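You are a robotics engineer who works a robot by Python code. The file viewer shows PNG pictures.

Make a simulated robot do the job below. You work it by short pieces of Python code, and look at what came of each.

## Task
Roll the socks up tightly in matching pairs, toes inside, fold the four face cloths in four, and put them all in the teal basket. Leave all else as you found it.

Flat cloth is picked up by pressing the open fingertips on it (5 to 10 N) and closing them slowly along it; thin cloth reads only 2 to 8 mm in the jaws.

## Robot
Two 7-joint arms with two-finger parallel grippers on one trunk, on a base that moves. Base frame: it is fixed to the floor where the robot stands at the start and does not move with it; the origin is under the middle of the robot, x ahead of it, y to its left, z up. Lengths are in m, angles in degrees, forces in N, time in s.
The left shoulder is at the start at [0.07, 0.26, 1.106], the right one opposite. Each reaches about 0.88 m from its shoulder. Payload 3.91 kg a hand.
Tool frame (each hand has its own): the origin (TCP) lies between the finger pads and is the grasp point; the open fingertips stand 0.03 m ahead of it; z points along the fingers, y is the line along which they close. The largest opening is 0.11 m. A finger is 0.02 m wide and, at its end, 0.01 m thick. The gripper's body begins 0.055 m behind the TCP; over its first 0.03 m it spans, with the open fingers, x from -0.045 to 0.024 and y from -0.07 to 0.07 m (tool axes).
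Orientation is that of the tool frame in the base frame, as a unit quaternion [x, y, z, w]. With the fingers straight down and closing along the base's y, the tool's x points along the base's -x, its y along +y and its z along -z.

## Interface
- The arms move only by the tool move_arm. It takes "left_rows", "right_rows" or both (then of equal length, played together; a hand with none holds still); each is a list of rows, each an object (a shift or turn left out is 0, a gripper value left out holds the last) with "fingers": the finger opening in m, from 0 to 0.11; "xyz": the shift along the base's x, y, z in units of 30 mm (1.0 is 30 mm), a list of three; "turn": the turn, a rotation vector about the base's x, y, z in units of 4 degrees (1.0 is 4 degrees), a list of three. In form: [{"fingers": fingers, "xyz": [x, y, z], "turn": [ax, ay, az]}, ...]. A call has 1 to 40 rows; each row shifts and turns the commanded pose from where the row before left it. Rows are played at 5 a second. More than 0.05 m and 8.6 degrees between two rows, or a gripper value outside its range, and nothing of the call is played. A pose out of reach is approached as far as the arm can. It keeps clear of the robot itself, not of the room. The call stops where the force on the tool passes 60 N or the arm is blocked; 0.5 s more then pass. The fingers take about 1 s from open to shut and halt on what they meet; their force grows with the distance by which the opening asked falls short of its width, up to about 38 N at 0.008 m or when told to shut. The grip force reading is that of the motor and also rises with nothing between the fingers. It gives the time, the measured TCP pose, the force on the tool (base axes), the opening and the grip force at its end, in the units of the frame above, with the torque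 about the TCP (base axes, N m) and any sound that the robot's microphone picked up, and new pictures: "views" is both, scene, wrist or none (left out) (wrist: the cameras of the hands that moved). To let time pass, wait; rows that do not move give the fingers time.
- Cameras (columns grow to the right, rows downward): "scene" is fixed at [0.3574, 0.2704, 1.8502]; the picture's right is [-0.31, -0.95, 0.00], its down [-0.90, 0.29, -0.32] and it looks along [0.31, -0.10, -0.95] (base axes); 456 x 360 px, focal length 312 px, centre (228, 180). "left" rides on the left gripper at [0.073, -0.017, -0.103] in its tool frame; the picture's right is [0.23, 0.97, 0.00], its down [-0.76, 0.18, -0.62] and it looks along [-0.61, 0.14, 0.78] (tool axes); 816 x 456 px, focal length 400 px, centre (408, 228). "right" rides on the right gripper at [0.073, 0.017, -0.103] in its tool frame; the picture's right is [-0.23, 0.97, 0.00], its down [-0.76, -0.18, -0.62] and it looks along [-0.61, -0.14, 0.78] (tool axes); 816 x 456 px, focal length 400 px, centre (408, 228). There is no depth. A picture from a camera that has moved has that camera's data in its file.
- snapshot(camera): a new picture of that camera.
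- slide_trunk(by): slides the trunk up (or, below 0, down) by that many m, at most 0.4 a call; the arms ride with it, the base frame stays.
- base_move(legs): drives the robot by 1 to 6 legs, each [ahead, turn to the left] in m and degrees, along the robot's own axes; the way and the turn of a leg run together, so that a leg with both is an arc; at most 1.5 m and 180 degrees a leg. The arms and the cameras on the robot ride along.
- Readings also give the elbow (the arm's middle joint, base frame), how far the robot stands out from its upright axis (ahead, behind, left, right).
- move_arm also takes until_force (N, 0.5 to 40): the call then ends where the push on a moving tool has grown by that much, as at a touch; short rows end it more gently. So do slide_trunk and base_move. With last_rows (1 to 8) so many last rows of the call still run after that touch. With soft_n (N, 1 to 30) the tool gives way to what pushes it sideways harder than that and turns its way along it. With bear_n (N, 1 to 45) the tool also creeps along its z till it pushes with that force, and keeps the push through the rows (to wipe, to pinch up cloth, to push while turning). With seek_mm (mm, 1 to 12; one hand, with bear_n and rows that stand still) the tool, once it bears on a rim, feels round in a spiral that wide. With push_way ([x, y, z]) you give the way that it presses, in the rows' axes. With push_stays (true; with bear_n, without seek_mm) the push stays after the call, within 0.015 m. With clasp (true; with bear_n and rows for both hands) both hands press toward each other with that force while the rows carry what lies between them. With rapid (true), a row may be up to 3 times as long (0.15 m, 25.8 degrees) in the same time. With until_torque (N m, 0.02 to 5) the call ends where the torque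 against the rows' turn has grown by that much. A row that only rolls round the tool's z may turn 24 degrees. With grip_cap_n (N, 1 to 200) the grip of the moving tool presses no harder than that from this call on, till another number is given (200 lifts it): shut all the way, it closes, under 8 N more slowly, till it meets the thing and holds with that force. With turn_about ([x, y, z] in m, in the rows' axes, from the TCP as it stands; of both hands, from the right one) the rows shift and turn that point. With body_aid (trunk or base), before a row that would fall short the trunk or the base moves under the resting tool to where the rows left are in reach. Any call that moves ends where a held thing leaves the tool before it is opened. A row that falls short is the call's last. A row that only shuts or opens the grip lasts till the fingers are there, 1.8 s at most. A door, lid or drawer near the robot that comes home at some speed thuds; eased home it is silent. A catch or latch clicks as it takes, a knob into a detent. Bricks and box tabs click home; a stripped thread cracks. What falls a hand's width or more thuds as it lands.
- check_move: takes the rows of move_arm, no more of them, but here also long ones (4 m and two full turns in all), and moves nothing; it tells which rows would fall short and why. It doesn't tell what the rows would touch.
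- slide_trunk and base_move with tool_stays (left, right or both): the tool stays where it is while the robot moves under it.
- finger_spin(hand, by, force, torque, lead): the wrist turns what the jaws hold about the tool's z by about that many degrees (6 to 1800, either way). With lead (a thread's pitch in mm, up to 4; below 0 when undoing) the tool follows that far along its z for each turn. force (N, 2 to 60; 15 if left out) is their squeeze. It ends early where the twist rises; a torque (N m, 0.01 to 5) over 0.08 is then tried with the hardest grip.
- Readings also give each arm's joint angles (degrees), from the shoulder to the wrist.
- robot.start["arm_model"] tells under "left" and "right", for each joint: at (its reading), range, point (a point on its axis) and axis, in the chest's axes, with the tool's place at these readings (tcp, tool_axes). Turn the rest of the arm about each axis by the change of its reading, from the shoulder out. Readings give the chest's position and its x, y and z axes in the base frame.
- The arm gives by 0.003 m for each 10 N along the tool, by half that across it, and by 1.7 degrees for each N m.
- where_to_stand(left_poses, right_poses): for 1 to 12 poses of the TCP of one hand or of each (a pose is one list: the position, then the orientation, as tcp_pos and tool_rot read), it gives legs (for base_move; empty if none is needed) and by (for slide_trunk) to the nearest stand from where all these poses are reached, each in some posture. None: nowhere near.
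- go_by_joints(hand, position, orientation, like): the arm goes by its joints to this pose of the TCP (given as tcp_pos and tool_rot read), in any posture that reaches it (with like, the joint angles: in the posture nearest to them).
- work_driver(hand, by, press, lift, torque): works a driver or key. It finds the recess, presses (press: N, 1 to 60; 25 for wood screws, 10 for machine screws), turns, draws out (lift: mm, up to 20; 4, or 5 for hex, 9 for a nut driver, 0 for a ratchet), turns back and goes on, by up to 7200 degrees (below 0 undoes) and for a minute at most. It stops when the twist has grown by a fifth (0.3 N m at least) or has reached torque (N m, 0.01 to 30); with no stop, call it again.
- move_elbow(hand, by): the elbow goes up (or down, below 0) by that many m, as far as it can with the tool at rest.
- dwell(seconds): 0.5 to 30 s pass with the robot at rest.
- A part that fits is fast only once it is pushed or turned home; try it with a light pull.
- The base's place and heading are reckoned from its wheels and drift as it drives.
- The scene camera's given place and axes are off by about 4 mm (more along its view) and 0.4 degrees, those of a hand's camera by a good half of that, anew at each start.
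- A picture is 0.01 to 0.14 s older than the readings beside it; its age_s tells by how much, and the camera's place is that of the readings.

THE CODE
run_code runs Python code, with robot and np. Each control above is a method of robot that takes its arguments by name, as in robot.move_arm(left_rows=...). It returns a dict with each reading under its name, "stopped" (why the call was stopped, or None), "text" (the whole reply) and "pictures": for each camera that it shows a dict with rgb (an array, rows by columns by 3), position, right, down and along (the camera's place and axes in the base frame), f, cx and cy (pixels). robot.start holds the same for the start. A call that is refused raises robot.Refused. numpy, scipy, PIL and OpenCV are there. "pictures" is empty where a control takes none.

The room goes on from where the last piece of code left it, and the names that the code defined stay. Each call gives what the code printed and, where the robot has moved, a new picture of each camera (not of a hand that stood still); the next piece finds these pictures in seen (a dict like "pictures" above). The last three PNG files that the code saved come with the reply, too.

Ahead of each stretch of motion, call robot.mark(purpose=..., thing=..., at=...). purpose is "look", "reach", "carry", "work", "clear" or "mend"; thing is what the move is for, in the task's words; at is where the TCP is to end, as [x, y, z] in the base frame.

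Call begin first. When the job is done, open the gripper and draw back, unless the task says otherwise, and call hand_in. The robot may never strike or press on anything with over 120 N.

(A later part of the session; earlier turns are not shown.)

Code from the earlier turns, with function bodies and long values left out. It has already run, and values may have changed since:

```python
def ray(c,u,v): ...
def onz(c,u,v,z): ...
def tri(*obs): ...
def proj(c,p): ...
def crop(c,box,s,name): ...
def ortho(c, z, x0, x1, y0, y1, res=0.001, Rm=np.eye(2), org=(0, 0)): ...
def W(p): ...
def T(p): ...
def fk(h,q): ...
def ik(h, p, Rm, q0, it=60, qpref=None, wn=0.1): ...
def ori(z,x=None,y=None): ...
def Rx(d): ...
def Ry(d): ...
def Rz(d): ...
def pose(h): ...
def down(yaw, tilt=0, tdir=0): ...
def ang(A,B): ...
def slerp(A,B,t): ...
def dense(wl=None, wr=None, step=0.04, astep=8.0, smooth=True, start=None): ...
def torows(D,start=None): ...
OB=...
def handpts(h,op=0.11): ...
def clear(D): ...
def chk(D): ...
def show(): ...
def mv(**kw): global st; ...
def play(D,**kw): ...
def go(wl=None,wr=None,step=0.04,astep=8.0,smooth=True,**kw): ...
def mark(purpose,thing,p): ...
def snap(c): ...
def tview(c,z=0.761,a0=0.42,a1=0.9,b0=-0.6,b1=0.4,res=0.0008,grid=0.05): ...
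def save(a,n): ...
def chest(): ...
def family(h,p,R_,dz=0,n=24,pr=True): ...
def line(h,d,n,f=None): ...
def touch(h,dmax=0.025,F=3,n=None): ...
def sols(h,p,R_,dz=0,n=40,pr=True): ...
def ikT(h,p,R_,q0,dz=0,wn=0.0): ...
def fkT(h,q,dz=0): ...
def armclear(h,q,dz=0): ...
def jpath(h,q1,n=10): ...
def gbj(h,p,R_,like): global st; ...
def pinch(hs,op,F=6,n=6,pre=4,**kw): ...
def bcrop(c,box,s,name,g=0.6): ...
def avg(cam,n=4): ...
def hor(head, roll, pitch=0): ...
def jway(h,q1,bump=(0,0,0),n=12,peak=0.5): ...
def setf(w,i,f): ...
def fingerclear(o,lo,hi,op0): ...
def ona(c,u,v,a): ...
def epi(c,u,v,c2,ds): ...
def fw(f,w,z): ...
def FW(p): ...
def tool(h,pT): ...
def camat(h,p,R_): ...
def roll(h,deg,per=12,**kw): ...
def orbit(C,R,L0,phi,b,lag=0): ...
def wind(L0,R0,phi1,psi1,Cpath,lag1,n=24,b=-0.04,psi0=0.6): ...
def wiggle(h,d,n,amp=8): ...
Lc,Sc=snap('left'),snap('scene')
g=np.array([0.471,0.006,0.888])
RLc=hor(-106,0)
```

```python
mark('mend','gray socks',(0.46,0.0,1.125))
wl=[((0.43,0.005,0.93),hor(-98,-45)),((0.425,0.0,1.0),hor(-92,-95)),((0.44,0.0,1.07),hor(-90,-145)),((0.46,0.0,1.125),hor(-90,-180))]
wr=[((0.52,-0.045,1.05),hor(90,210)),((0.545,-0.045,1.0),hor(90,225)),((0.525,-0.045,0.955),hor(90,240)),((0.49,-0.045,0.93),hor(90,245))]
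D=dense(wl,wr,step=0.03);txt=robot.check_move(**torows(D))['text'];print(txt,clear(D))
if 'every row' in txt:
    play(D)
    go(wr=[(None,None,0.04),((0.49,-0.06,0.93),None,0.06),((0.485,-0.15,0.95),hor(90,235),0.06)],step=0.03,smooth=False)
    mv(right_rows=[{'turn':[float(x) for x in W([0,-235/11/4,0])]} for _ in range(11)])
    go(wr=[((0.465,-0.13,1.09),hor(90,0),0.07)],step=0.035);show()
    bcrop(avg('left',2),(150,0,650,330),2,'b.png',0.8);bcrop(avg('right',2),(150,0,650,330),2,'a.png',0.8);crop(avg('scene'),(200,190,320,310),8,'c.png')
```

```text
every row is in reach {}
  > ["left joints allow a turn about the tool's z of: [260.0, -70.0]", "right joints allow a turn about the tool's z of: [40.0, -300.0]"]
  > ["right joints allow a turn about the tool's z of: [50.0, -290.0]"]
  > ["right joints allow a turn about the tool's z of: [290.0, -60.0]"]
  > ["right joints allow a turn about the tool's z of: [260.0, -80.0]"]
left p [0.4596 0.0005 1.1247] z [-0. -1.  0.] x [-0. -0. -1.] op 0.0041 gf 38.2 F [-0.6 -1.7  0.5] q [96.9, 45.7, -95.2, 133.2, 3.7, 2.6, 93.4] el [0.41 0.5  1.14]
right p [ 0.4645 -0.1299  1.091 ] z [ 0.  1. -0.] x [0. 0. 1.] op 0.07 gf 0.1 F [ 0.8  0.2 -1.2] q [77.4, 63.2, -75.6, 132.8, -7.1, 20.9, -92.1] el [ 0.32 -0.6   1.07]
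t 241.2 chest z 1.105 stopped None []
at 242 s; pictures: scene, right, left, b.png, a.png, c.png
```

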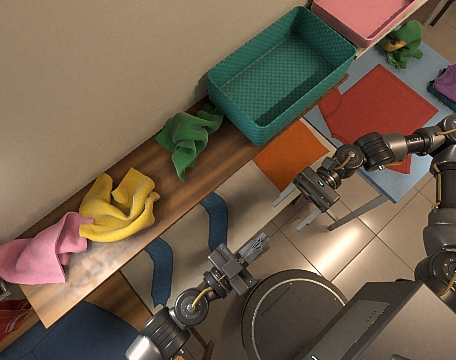

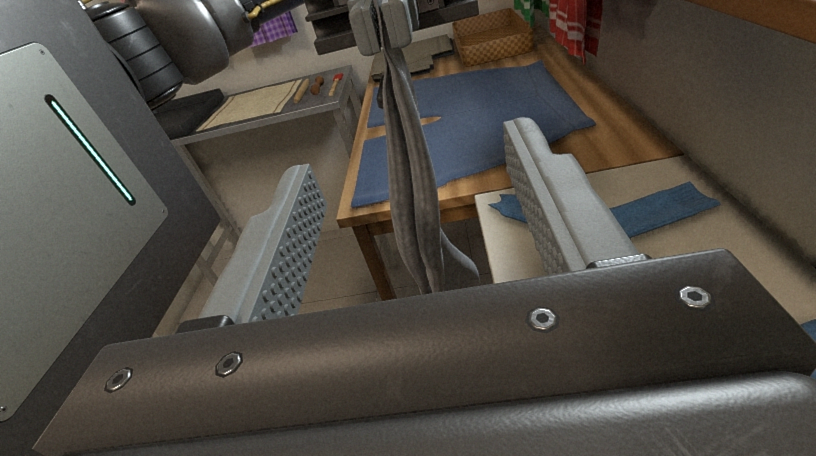

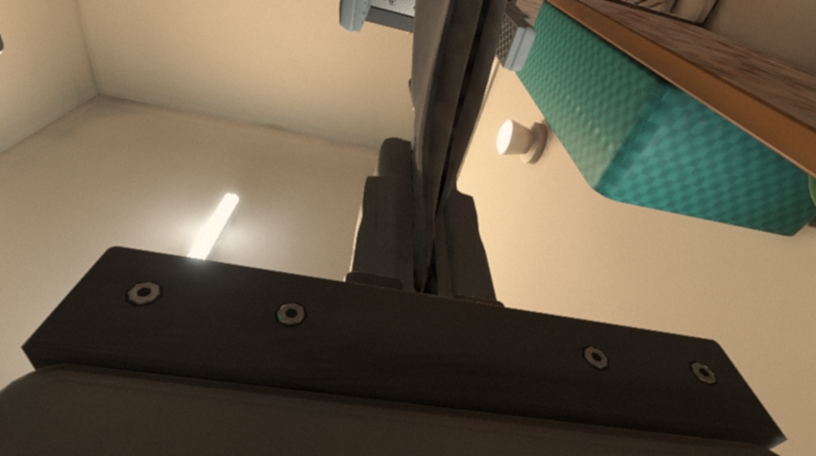

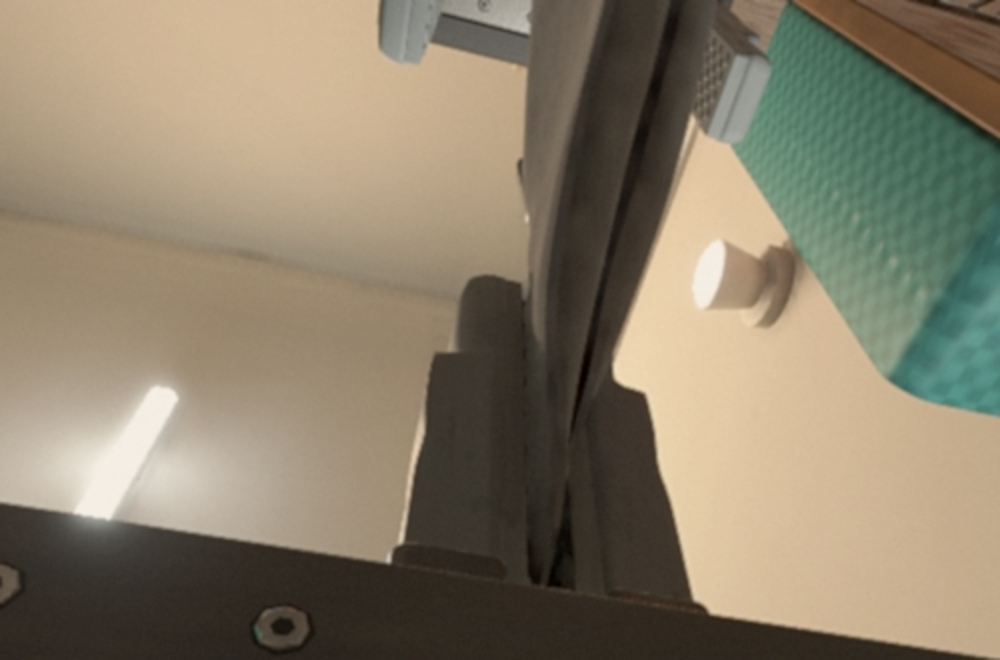

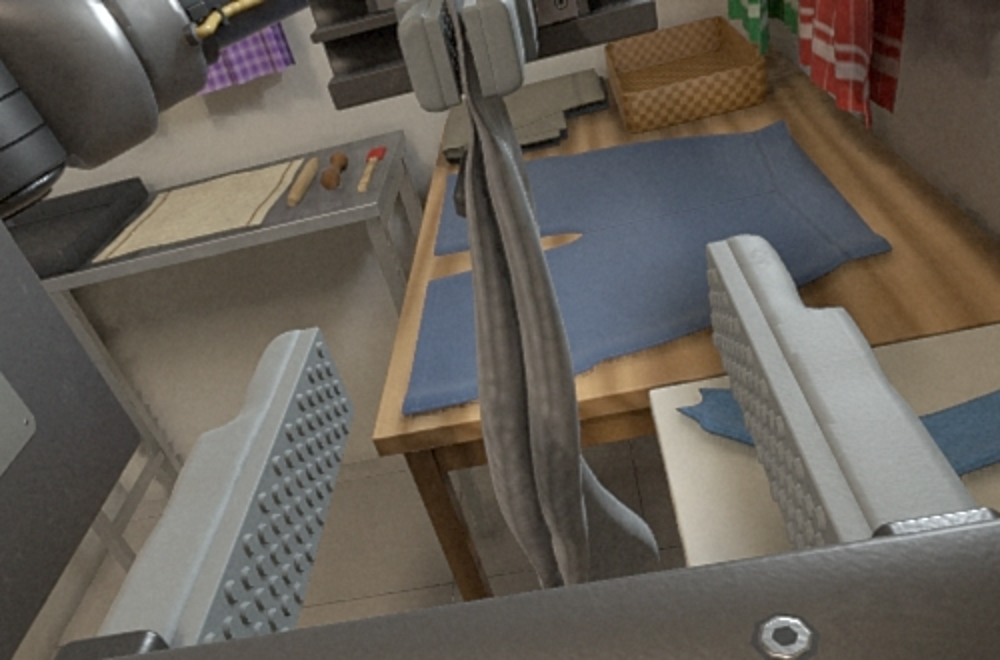

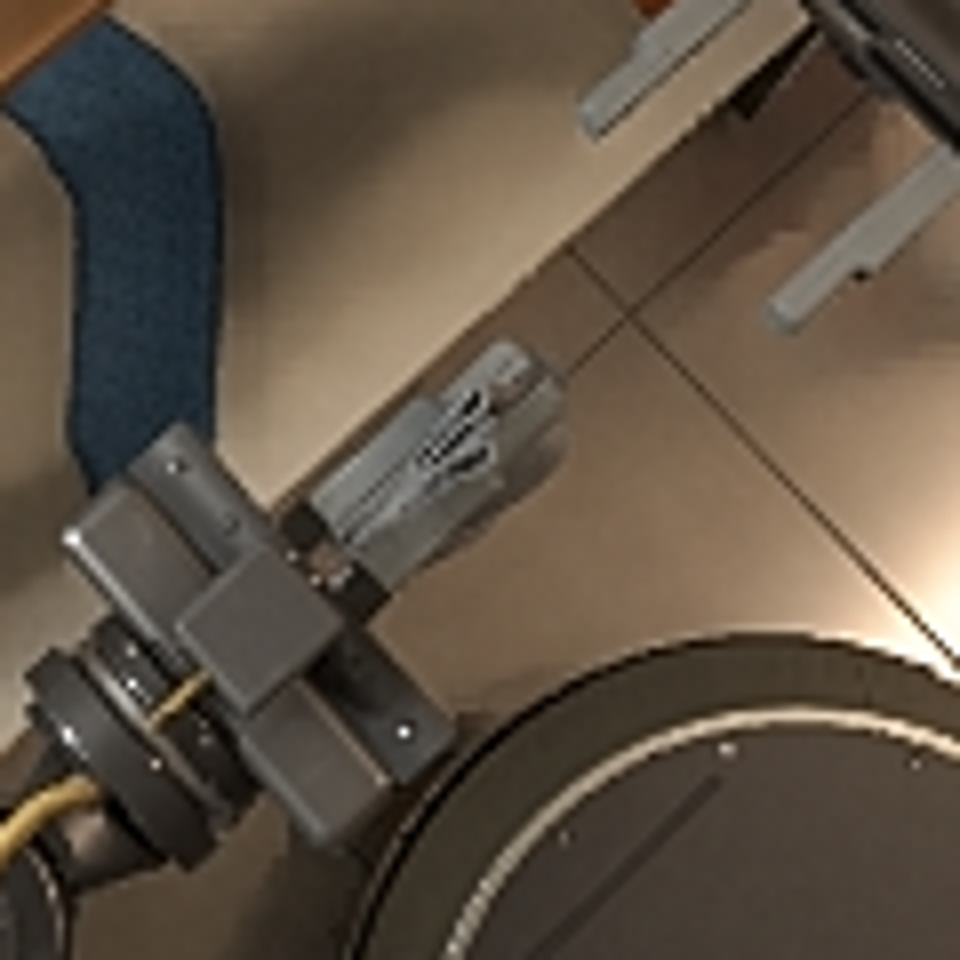

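```python
import inspect
print(OB)
show()
cS=avg('scene');cL=snap('left');cR=snap('right')
bcrop(cS,(0,0,456,360),3,'s.png',0.8);save(cL['rgb'],'l.png');save(cR['rgb'],'r.png')
```

```text
{'table': ([0.505, -0.535, 0.738], [0.85, 0.345, 0.76]), 'shelf': ([0.628, -0.55, 1.085], [0.87, 0.48, 1.105]), 'wall': ([0.85, -2, 0], [1.2, 2, 2.5]), 'wood': ([-0.2, 0.345, 0.7], [0.86, 1.2, 0.758]), 'blue': ([0.1, -1.5, 0.7], [0.86, -0.535, 0.758])}
left p [0.4596 0.0005 1.1247] z [-0. -1.  0.] x [-0. -0. -1.] op 0.0041 gf 38.2 F [-0.6 -1.7  0.5] q [96.9, 45.7, -95.2, 133.2, 3.7, 2.6, 93.4] el [0.41 0.5  1.14]
right p [ 0.4645 -0.1299  1.091 ] z [ 0.  1. -0.] x [0. 0. 1.] op 0.07 gf 0.1 F [ 0.8  0.2 -1.2] q [77.4, 63.2, -75.6, 132.8, -7.1, 20.9, -92.1] el [ 0.32 -0.6   1.07]
t 241.2 chest z 1.105 stopped None []
at 242 s; pictures: s.png, l.png, r.png
```

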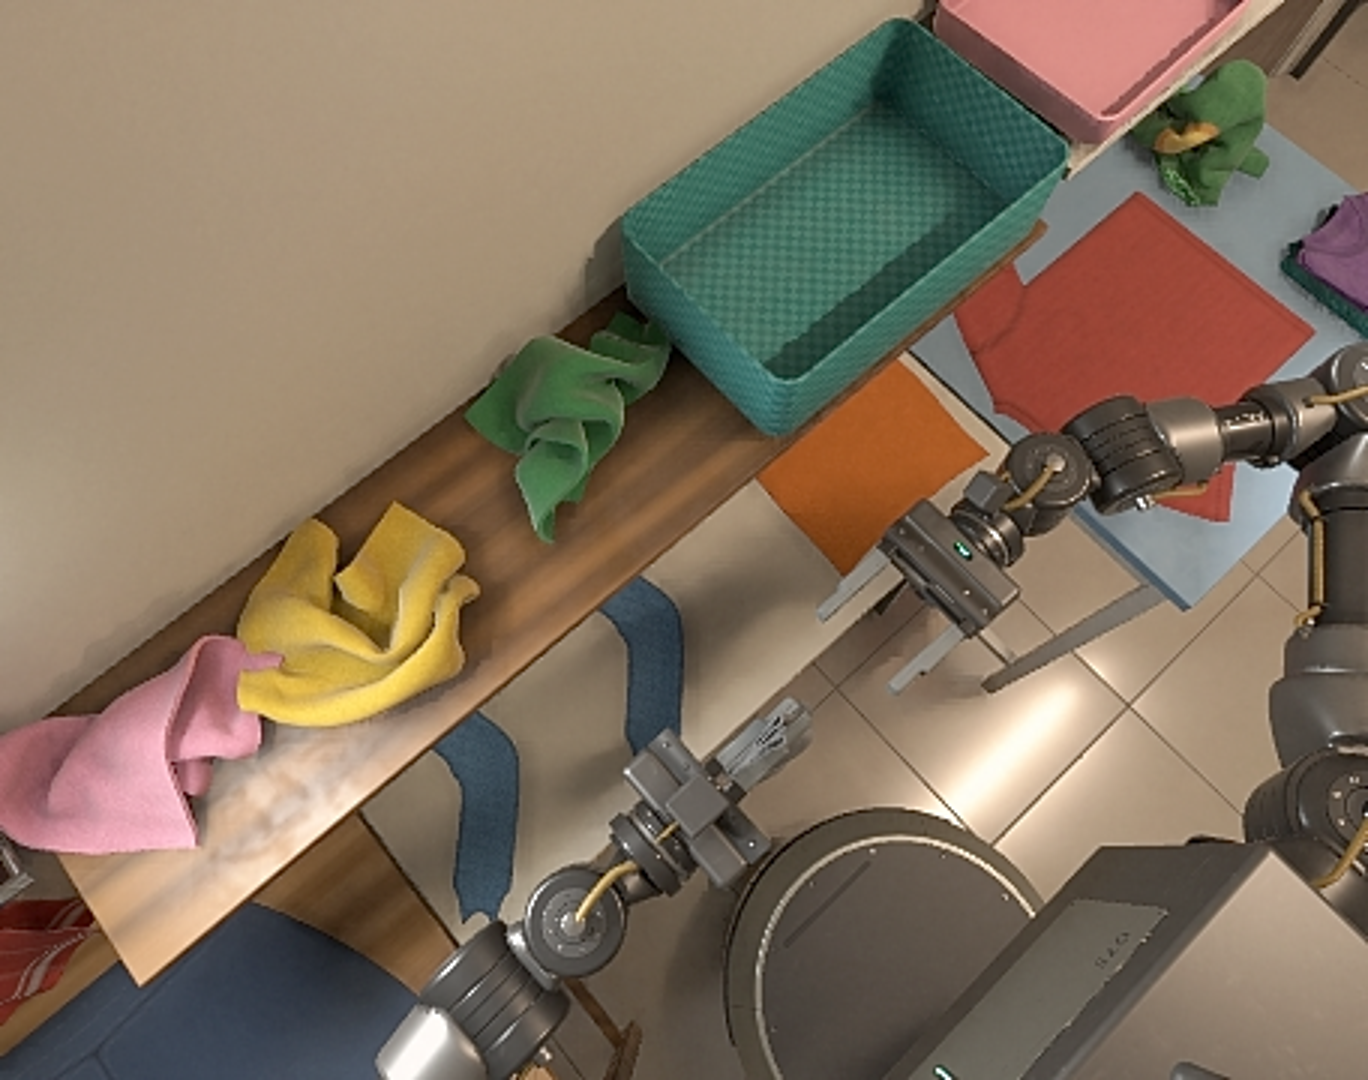

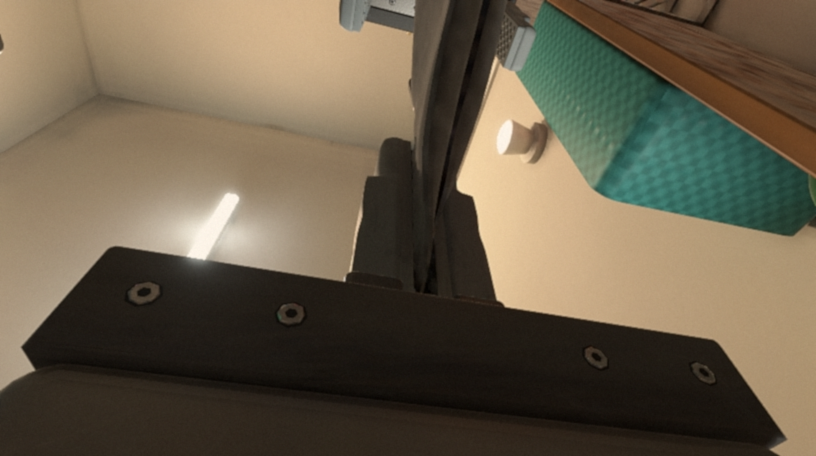

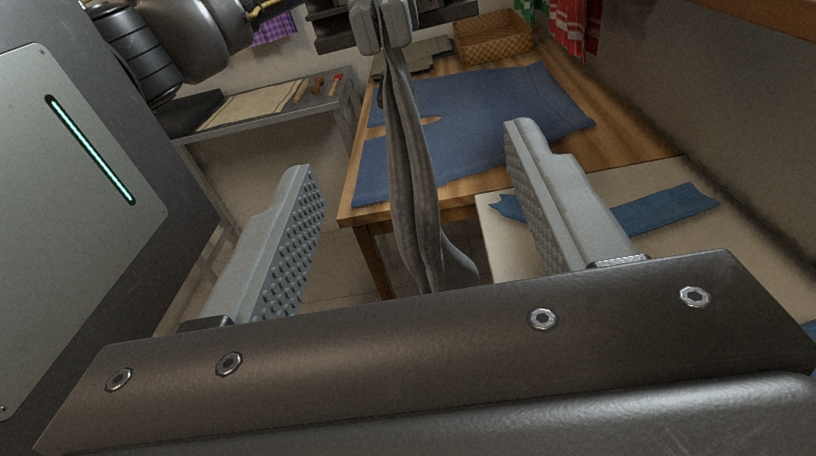

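```python
pR=np.array([0.4598,-0.003,1.0995])
mark('reach','gray socks',pR)
D=dense(None,[((0.461,-0.06,1.098),hor(90,0),0.05),(pR,None,0.03)],step=0.03)
D['right']+= [[pR,hor(90,0),0.0],[pR,hor(90,0),0.0]]
chk(D)
r=play(D);show()
```

```text
rows 7 clear {} | every row is in reach
  > ["right joints allow a turn about the tool's z of: [260.0, -80.0]"]
left p [0.46   0.0006 1.1247] z [-0. -1.  0.] x [-0. -0. -1.] op 0.0041 gf 37.6 F [ 0.  -1.7  0.7] q [97.0, 45.7, -95.2, 133.2, 3.7, 2.7, 93.4] el [0.41 0.5  1.14]
right p [ 0.4597 -0.0029  1.0987] z [-0.  1. -0.] x [0. 0. 1.] op 0.0041 gf 37.9 F [-0.2 -0.2 -1.3] q [80.5, 41.5, -77.3, 132.5, -9.6, -0.3, -90.8] el [ 0.43 -0.5   1.06]
t 243.8 chest z 1.1045 stopped None []
at 244 s; pictures: scene, right, left
```

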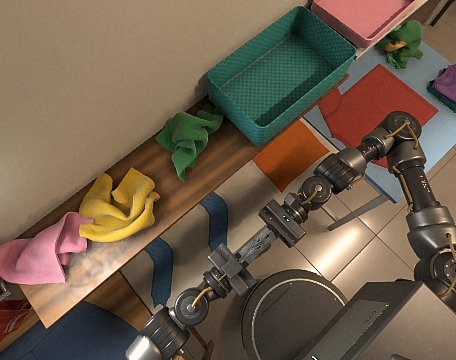

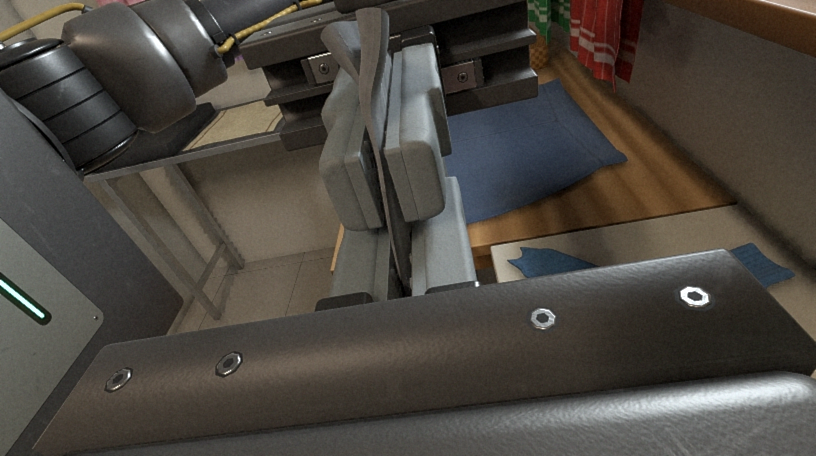

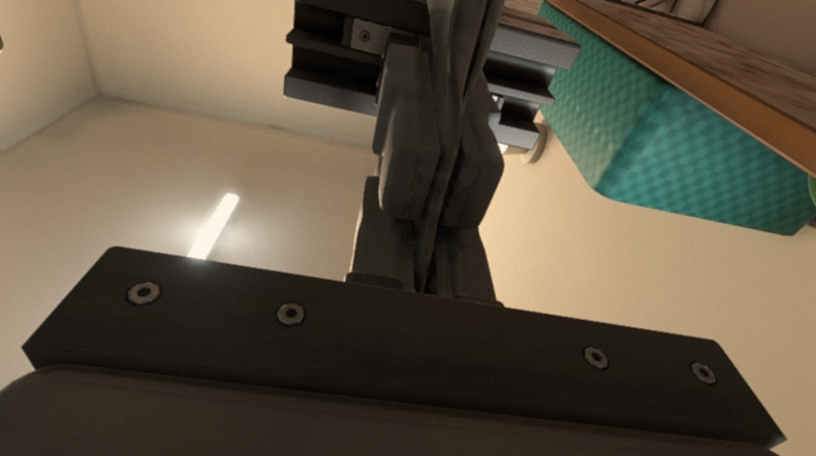

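```python
pL=np.array([0.46,0.165,1.02])
mark('reach','gray socks',pL)
pl,Rl=pose('left');pr,Rr=pose('right')
D=dense([(pl,None,0.03),(pl+[0,0.02,0],None,0.04),((0.46,0.11,1.12),hor(-90,-180,5),0.06),(pL,hor(-90,-180,25),0.07)],
        [(pr,None,None),(pr,None,None),(pr+[0,0,0.005],None,None),((0.46,-0.003,1.19),None,None)],step=0.035)
chk(D)
r=play(D);show()
cL1=snap('left');bcrop(cL1,(0,0,816,456),1.6,'l.png',0.6)
```

```text
rows 8 clear {} | every row is in reach
  > ["left joints allow a turn about the tool's z of: [250.0, -90.0]", "right joints allow a turn about the tool's z of: [240.0, -90.0]"]
left p [0.46   0.1652 1.0204] z [ 0.   -0.91 -0.42] x [-0.    0.42 -0.91] op 0.07 gf 0.1 F [-1.3 -1.6  0.3] q [104.6, 68.7, -102.6, 131.9, -22.6, 26.6, 82.4] el [0.29 0.59 1.14]
right p [ 0.4604 -0.0032  1.1905] z [-0.  1. -0.] x [0. 0. 1.] op 0.0041 gf 38.0 F [ 0.6 -0.5 -1.7] q [93.0, 40.7, -72.9, 130.4, -13.0, 1.6, -75.8] el [ 0.43 -0.5   1.13]
t 246.1 chest z 1.1062 stopped None []
at 246 s; pictures: scene, right, left, l.png
```

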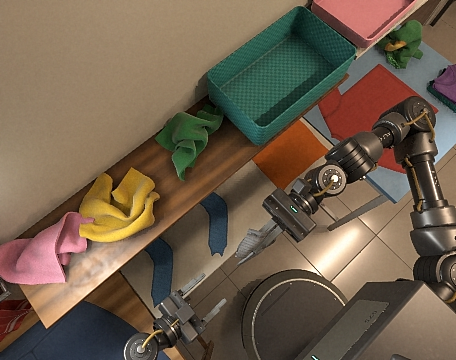

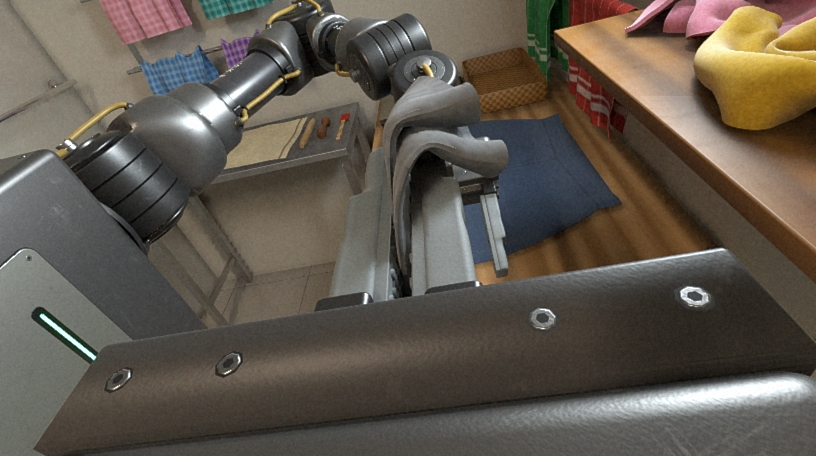

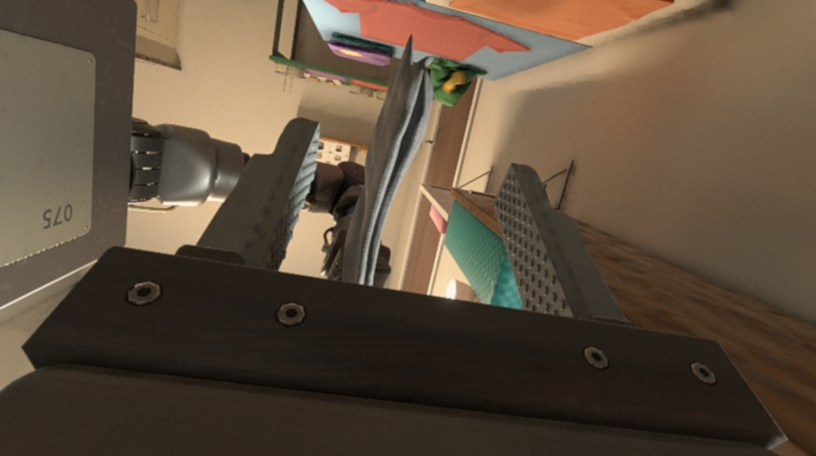

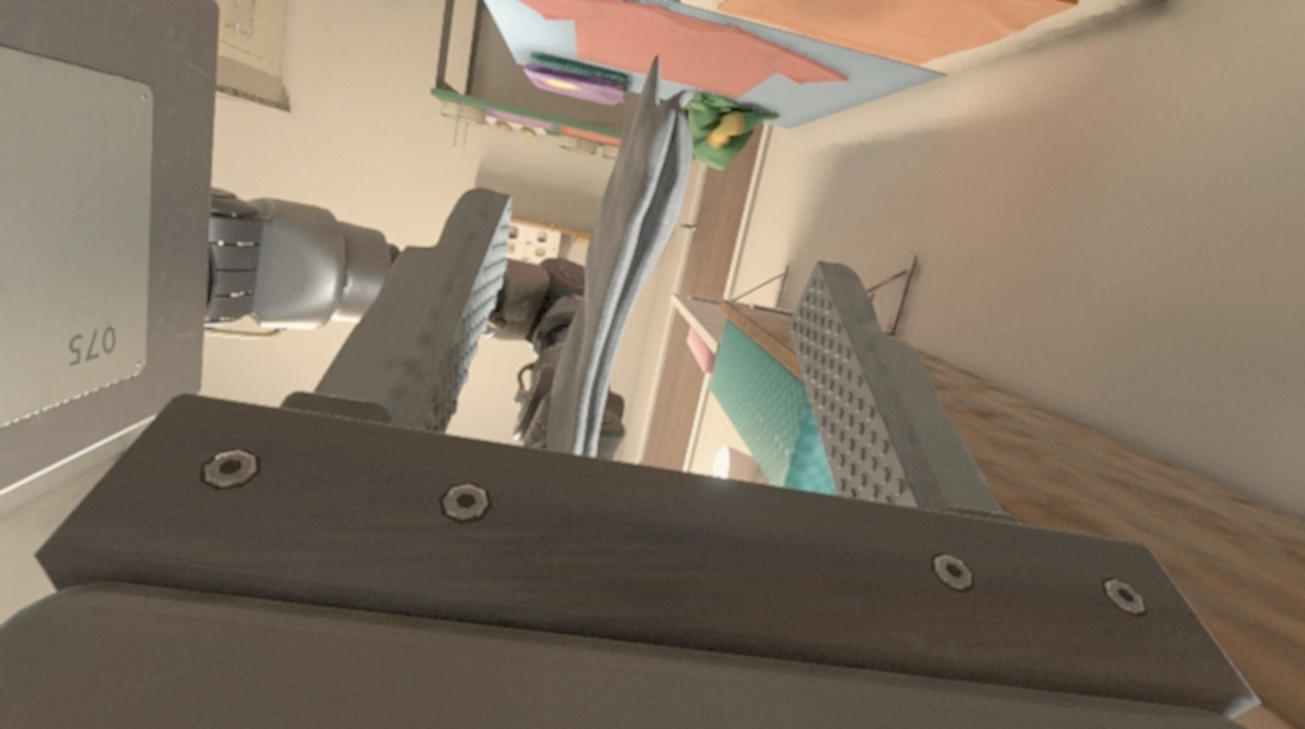

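```python
cS=avg('scene',8);cL1=avg('left',3)
bcrop(cS,(215,205,305,285),12,'s.png',0.8)
bcrop(cL1,(330,10,490,170),6,'l.png',0.6)
for uv in [(410,36),(428,57),(400,60),(432,85)]:
    o,d=ray(cL1,*uv);o=T(o);d=T(d)
    print(uv,[ (o+d*(b-o[1])/d[1]).round(3) for b in (0.1,0.07,0.04,0.0)])
```

```text
(410, 36) [array([0.453, 0.1  , 0.957]), array([0.455, 0.07 , 0.951]), array([0.456, 0.04 , 0.944]), array([0.458, 0.   , 0.935])]
(428, 57) [array([0.462, 0.1  , 0.964]), array([0.466, 0.07 , 0.958]), array([0.469, 0.04 , 0.953]), array([0.473, 0.   , 0.945])]
(400, 60) [array([0.451, 0.1  , 0.967]), array([0.452, 0.07 , 0.963]), array([0.453, 0.04 , 0.958]), array([0.455, 0.   , 0.951])]
(432, 85) [array([0.467, 0.1  , 0.975]), array([0.471, 0.07 , 0.971]), array([0.475, 0.04 , 0.967]), array([0.48 , 0.   , 0.962])]
at 248 s; pictures: s.png, l.png
```

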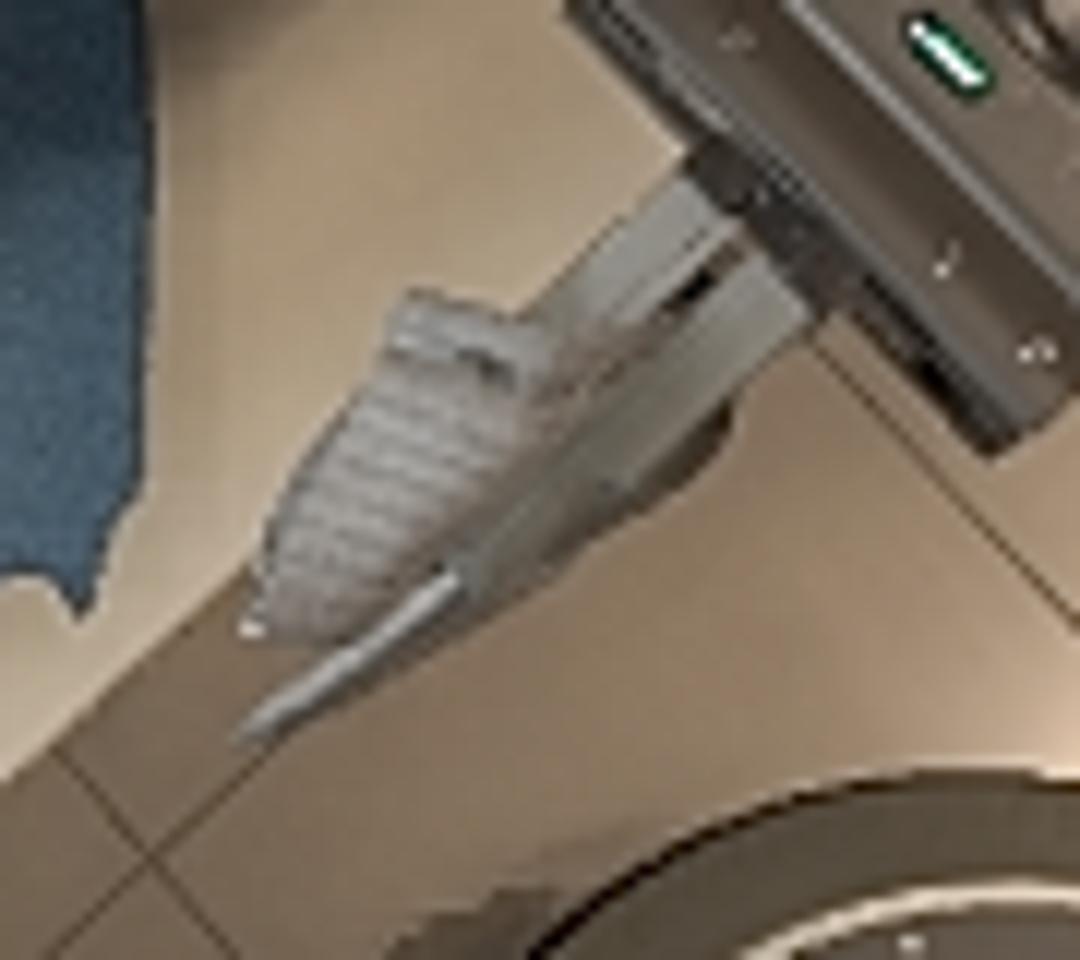

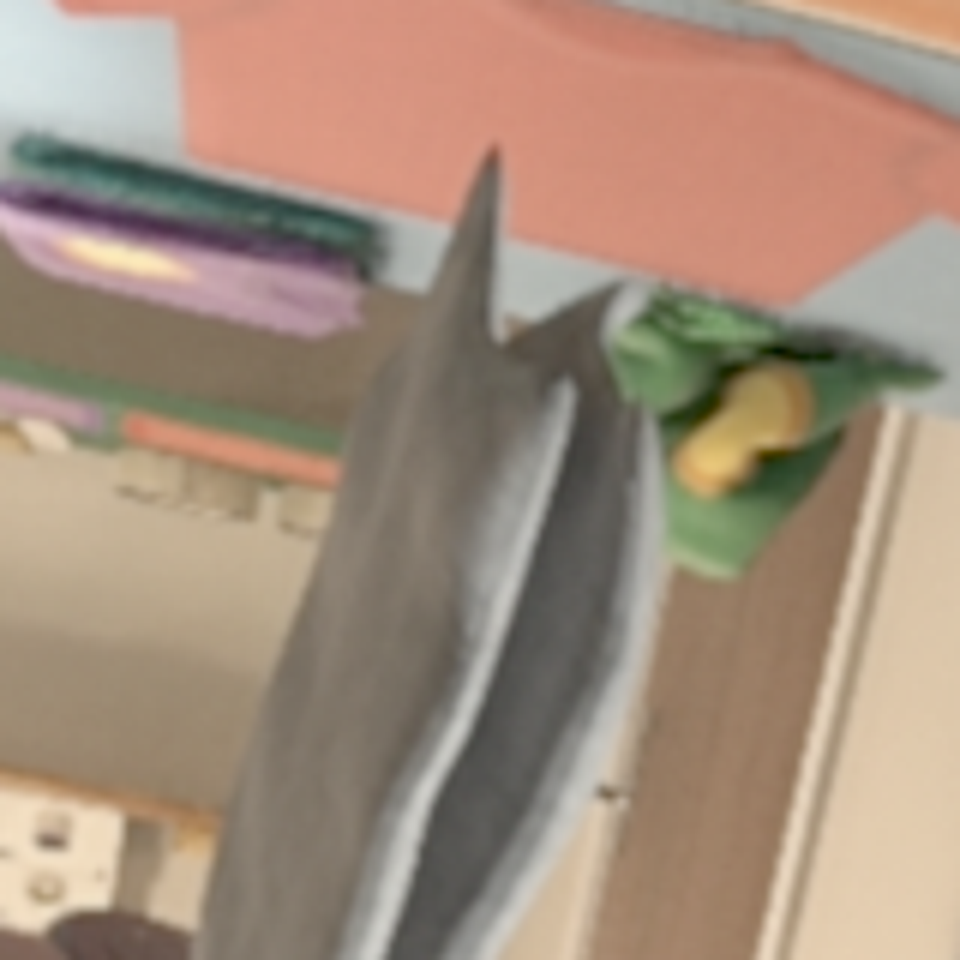

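```python
for uv in [(425,73.3),(436,58),(412,34.5)]:
    p,e=tri((cS,235,266.25),(cL1,*uv));print(T(p).round(4),e)
p,e=tri((cS,215+250/12,205+628/12),(cL1,436,58));print(T(p).round(4),e)
for z in(0.95,0.97,1.07):print(T(onz(cS,235,266.25,z)).round(3),T(onz(cS,215+250/12,205+628/12,z)).round(3),T(onz(cS,215+730/12,205+425/12,z)).round(3))
# check of scene calibration with R's fingertip
pr,Rr=pose('right')
for q in [(0,0,0.03),(0,0,-0.055)]:
    print((proj(cS,W(pr+Rr@np.array(q)+[0,0,0.01]))-[215,205])*12)
```

```text
[0.4646 0.0574 0.9643] [0.0025, 0.0025]
[0.4669 0.0572 0.9553] [0.0045, 0.0045]
[0.4594 0.056  0.9466] [0.0032, 0.0032]
[0.4764 0.0384 0.9519] [0.0026, 0.0026]
[0.463 0.056 0.95 ] [0.479 0.039 0.95 ] [ 0.439 -0.079  0.95 ]
[0.462 0.057 0.97 ] [0.478 0.04  0.97 ] [ 0.439 -0.075  0.97 ]
[0.459 0.063 1.07 ] [0.473 0.048 1.07 ] [ 0.438 -0.054  1.07 ]
[409.6079 536.0583]
[767.3246 209.1314]
at 248 s; pictures: none, as the robot has not moved
```

```python
Rg=hor(-90,-180,28);pL=np.array([0.464,0.050,0.980]);zd=Rg[:,2]
mark('reach','gray socks toes',pL)
D=dense([(pL-0.05*zd,Rg,0.06),(pL,Rg,0.045)],None,step=0.03)
chk(D)
r=play(D);show()
cL2=avg('left',3);bcrop(cL2,(250,50,600,330),3.5,'l.png',0.6)
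cS=avg('scene',8);bcrop(cS,(205,215,295,295),12,'s.png',0.8)
```

```text
rows 5 clear {} | every row is in reach
  > ["left joints allow a turn about the tool's z of: [250.0, -80.0]"]
left p [0.4637 0.0492 0.9797] z [-0.   -0.88 -0.47] x [ 0.    0.47 -0.88] op 0.0452 gf 0.0 F [-0.7 -1.8 -0.3] q [98.5, 48.1, -102.5, 132.8, -19.9, 5.4, 87.1] el [0.4  0.51 1.14]
right p [ 0.4601 -0.0031  1.1903] z [-0.  1. -0.] x [0. 0. 1.] op 0.0041 gf 37.7 F [ 0.3 -0.3 -1.3] q [93.0, 40.7, -72.9, 130.4, -13.0, 1.5, -75.9] el [ 0.43 -0.5   1.13]
t 249.4 chest z 1.1058 stopped None []
at 250 s; pictures: scene, right, left, l.png, s.png
```

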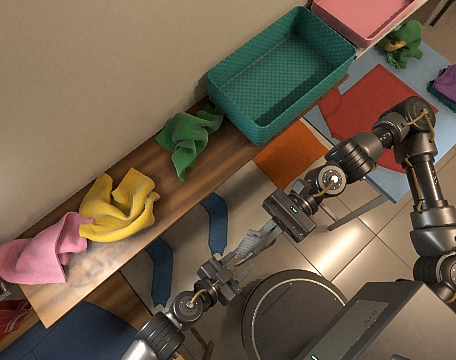

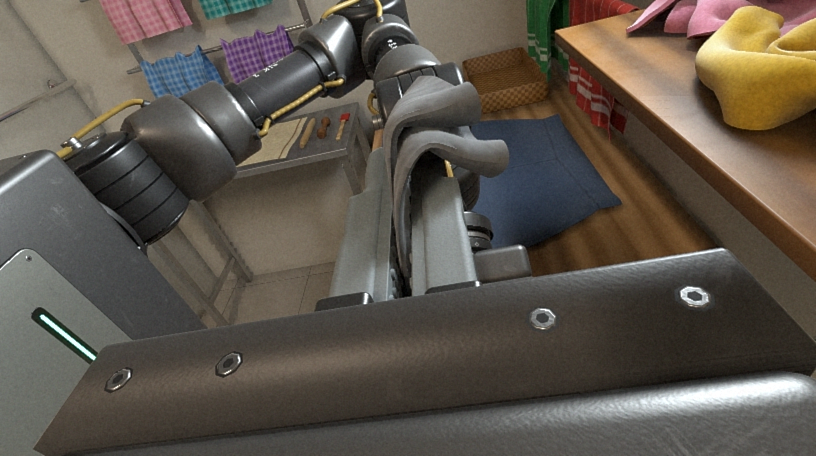

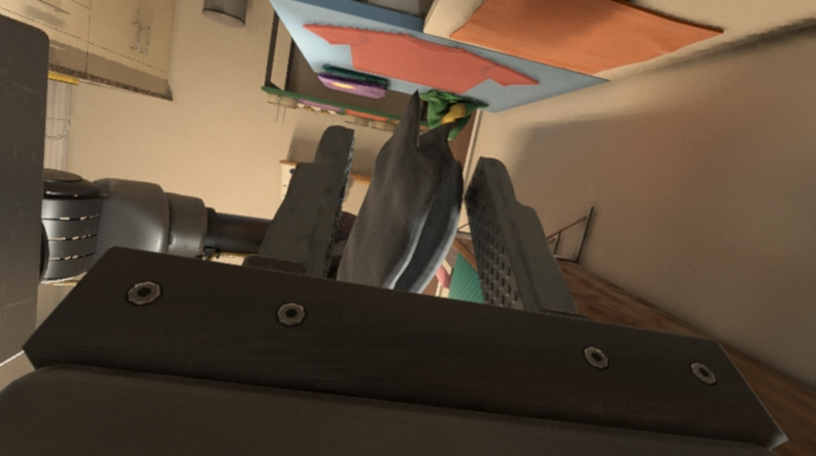

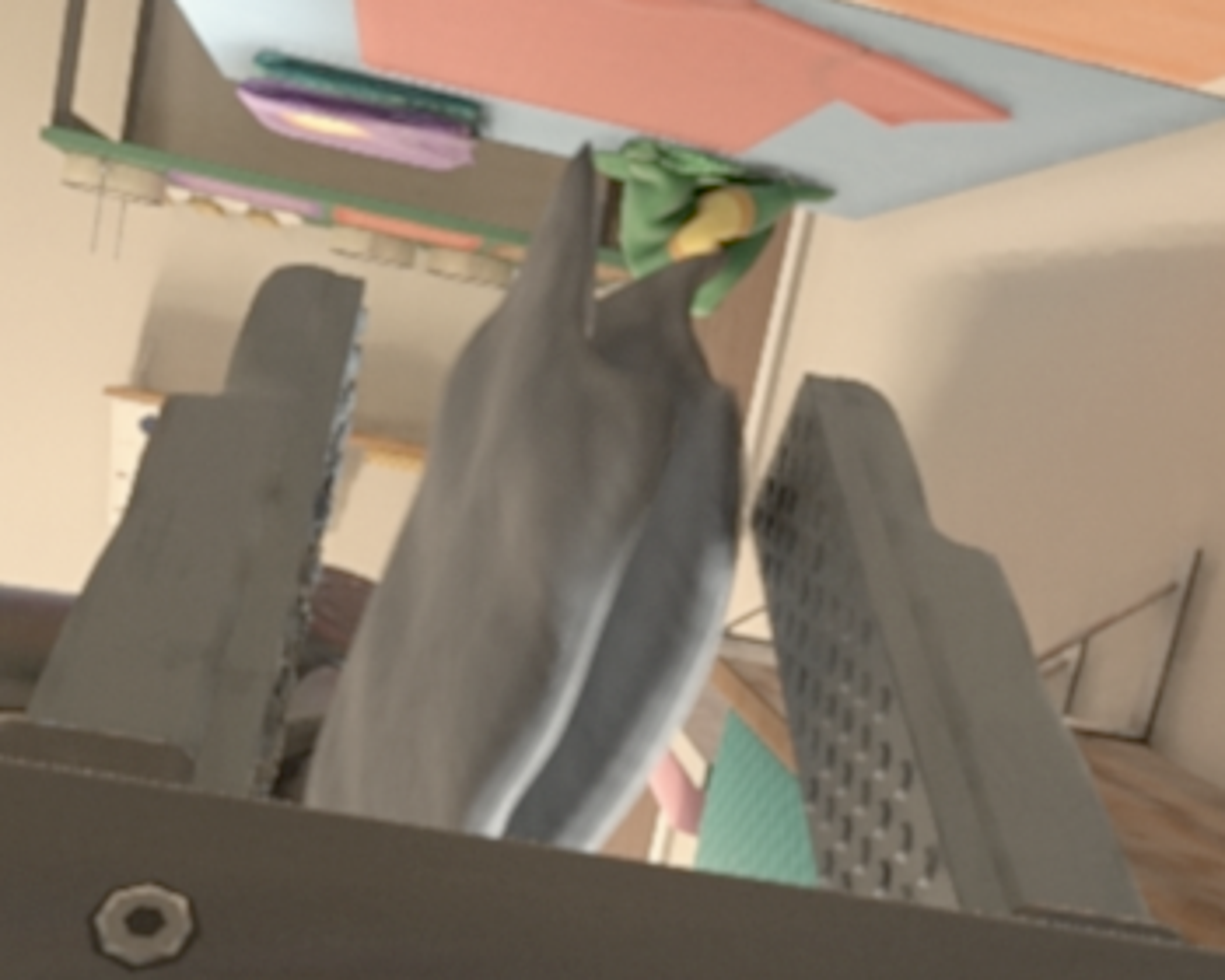

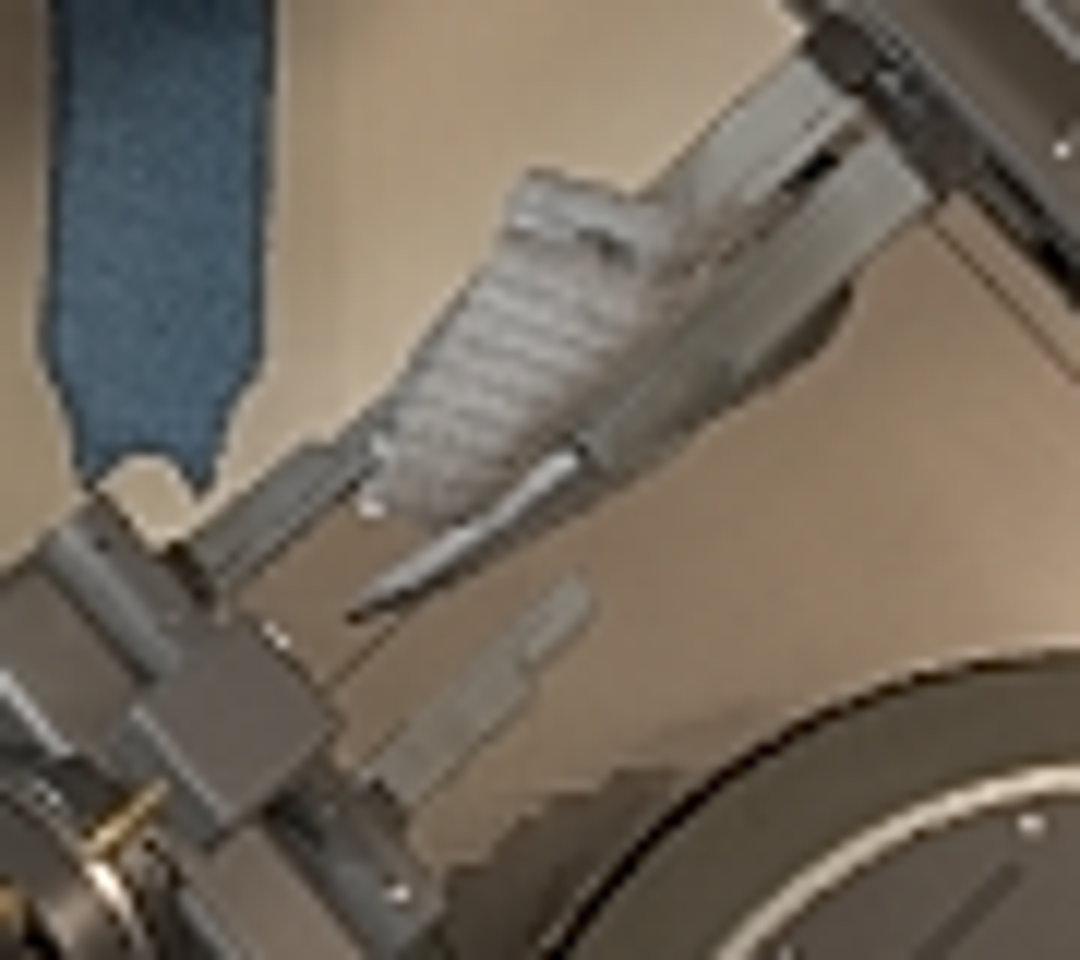

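```python
for n,u1,u2 in [('A',(412,34.5),(417.7,91.4)),('B',(433.5,57.3),(456.3,122)),('C',(425,73.3),(444,158.6)),('D',(437,77),(457,161))]:
    p,e=tri((cL1,*u1),(cL2,*u2));print(n,T(p).round(4),e,tool('left',T(p)))
```

```text
A [0.4572 0.0529 0.9454] [0.0009, 0.0009] [ 0.032  -0.0065  0.013 ]
B [0.4735 0.0362 0.9502] [0.0015, 0.0015] [0.0198 0.0099 0.0253]
C [0.4687 0.053  0.9629] [0.0012, 0.0012] [0.0166 0.005  0.0046]
D [0.4768 0.0393 0.962 ] [0.0002, 0.0002] [0.011  0.0131 0.017 ]
at 250 s; pictures: none, as the robot has not moved
```

```python
pl,Rl=pose('left');pL=pl+Rl@np.array([-0.005,0.002,0.005])
mark('reach','gray socks toes',pL)
D={'left':[[pL,Rl,0.035],[pL,Rl,0.015],[pL,Rl,0.0],[pL,Rl,0.0]]}
r=play(D);show()
cL3=avg('left',3);bcrop(cL3,(280,50,560,310),3.5,'l.png',0.55)
```

```text
> ["left joints allow a turn about the tool's z of: [260.0, -80.0]"]
left p [0.4663 0.0429 0.9819] z [-0.   -0.88 -0.47] x [-0.    0.47 -0.88] op 0.0037 gf 37.9 F [-1.2 -1.5  0.4] q [98.6, 46.9, -102.1, 132.2, -20.0, 5.1, 87.9] el [0.41 0.5  1.14]
right p [ 0.4601 -0.003   1.1903] z [-0.  1. -0.] x [0. 0. 1.] op 0.0041 gf 37.6 F [ 0.7 -0.2 -1.4] q [93.0, 40.7, -72.9, 130.4, -13.0, 1.5, -75.9] el [ 0.43 -0.5   1.13]
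t 251.0 chest z 1.1058 stopped None []
at 251 s; pictures: scene, left, l.png
```

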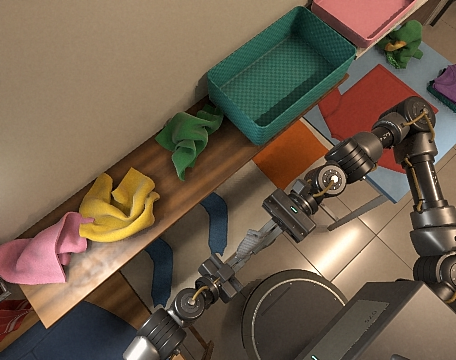

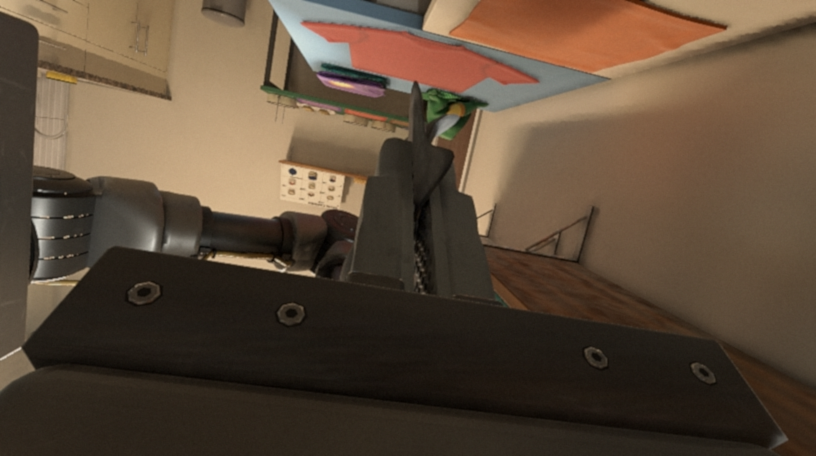

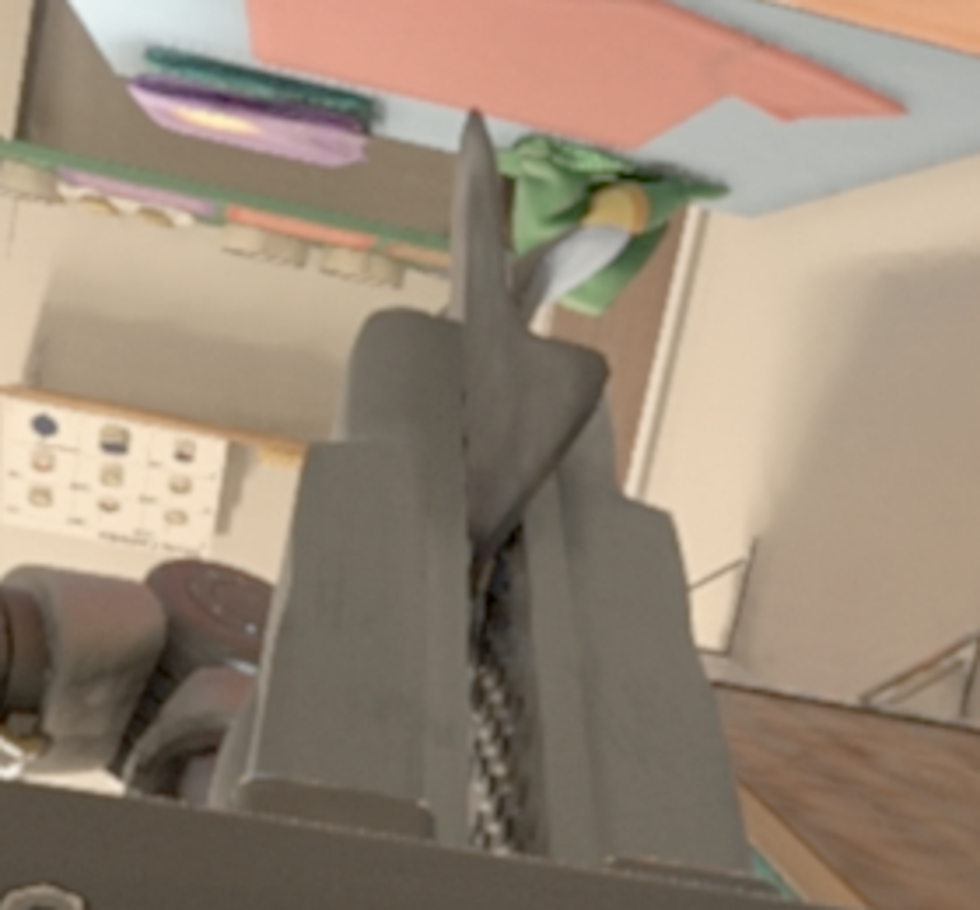

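```python
pl,Rl=pose('left');pr,Rr=pose('right')
Lp=[np.array(x) for x in [(0.435,0.043,0.995),(0.42,0.042,1.03),(0.42,0.04,1.07),(0.425,0.04,1.095)]]
Lr=[hor(-90,-180,p) for p in (22,8,-6,-12)]
rel=[(0.07,-0.04,0.185),(0.09,-0.025,0.10),(0.085,-0.01,-0.02),(0.06,0.0,-0.14)]
Rr_=[hor(90,r) for r in (15,35,65,95)]
wl=[(Lp[i],Lr[i]) for i in range(4)];wr=[(Lp[i]+rel[i],Rr_[i]) for i in range(4)]
D=dense(wl,wr,step=0.03,astep=7)
chk(D)
```

```text
rows 14 clear {('right', 'shelf'): (0.022, 8)} | every row is in reach
at 251 s; pictures: scene
```

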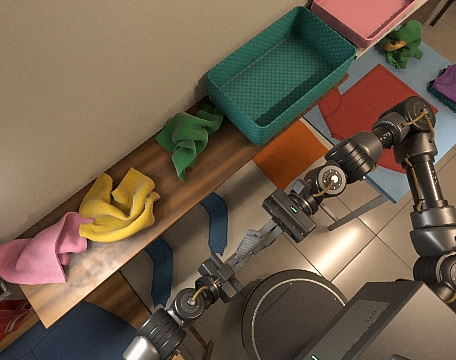

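```python
mark('work','gray socks',wr[-1][0])
r=play(D);show()
```

```text
> ["left joints allow a turn about the tool's z of: [250.0, -90.0]", "right joints allow a turn about the tool's z of: [190.0, -150.0]"]
left p [0.4246 0.0403 1.0948] z [ 0.   -0.98  0.2 ] x [-0.   -0.2  -0.98] op 0.0037 gf 38.0 F [-0.7 -1.1  0.2] q [79.8, 53.0, -93.3, 140.2, 13.6, 5.2, 78.1] el [0.38 0.53 1.06]
right p [0.4854 0.0398 0.955 ] z [ 0.  1. -0.] x [ 1.   -0.   -0.08] op 0.0041 gf 38.3 F [ 0.6 -0.3 -0.9] q [62.0, 33.6, -82.0, 119.5, -6.7, 4.0, -19.3] el [ 0.43 -0.46  0.95]
t 254.4 chest z 1.1051 stopped None []
at 254 s; pictures: scene, right, left
```

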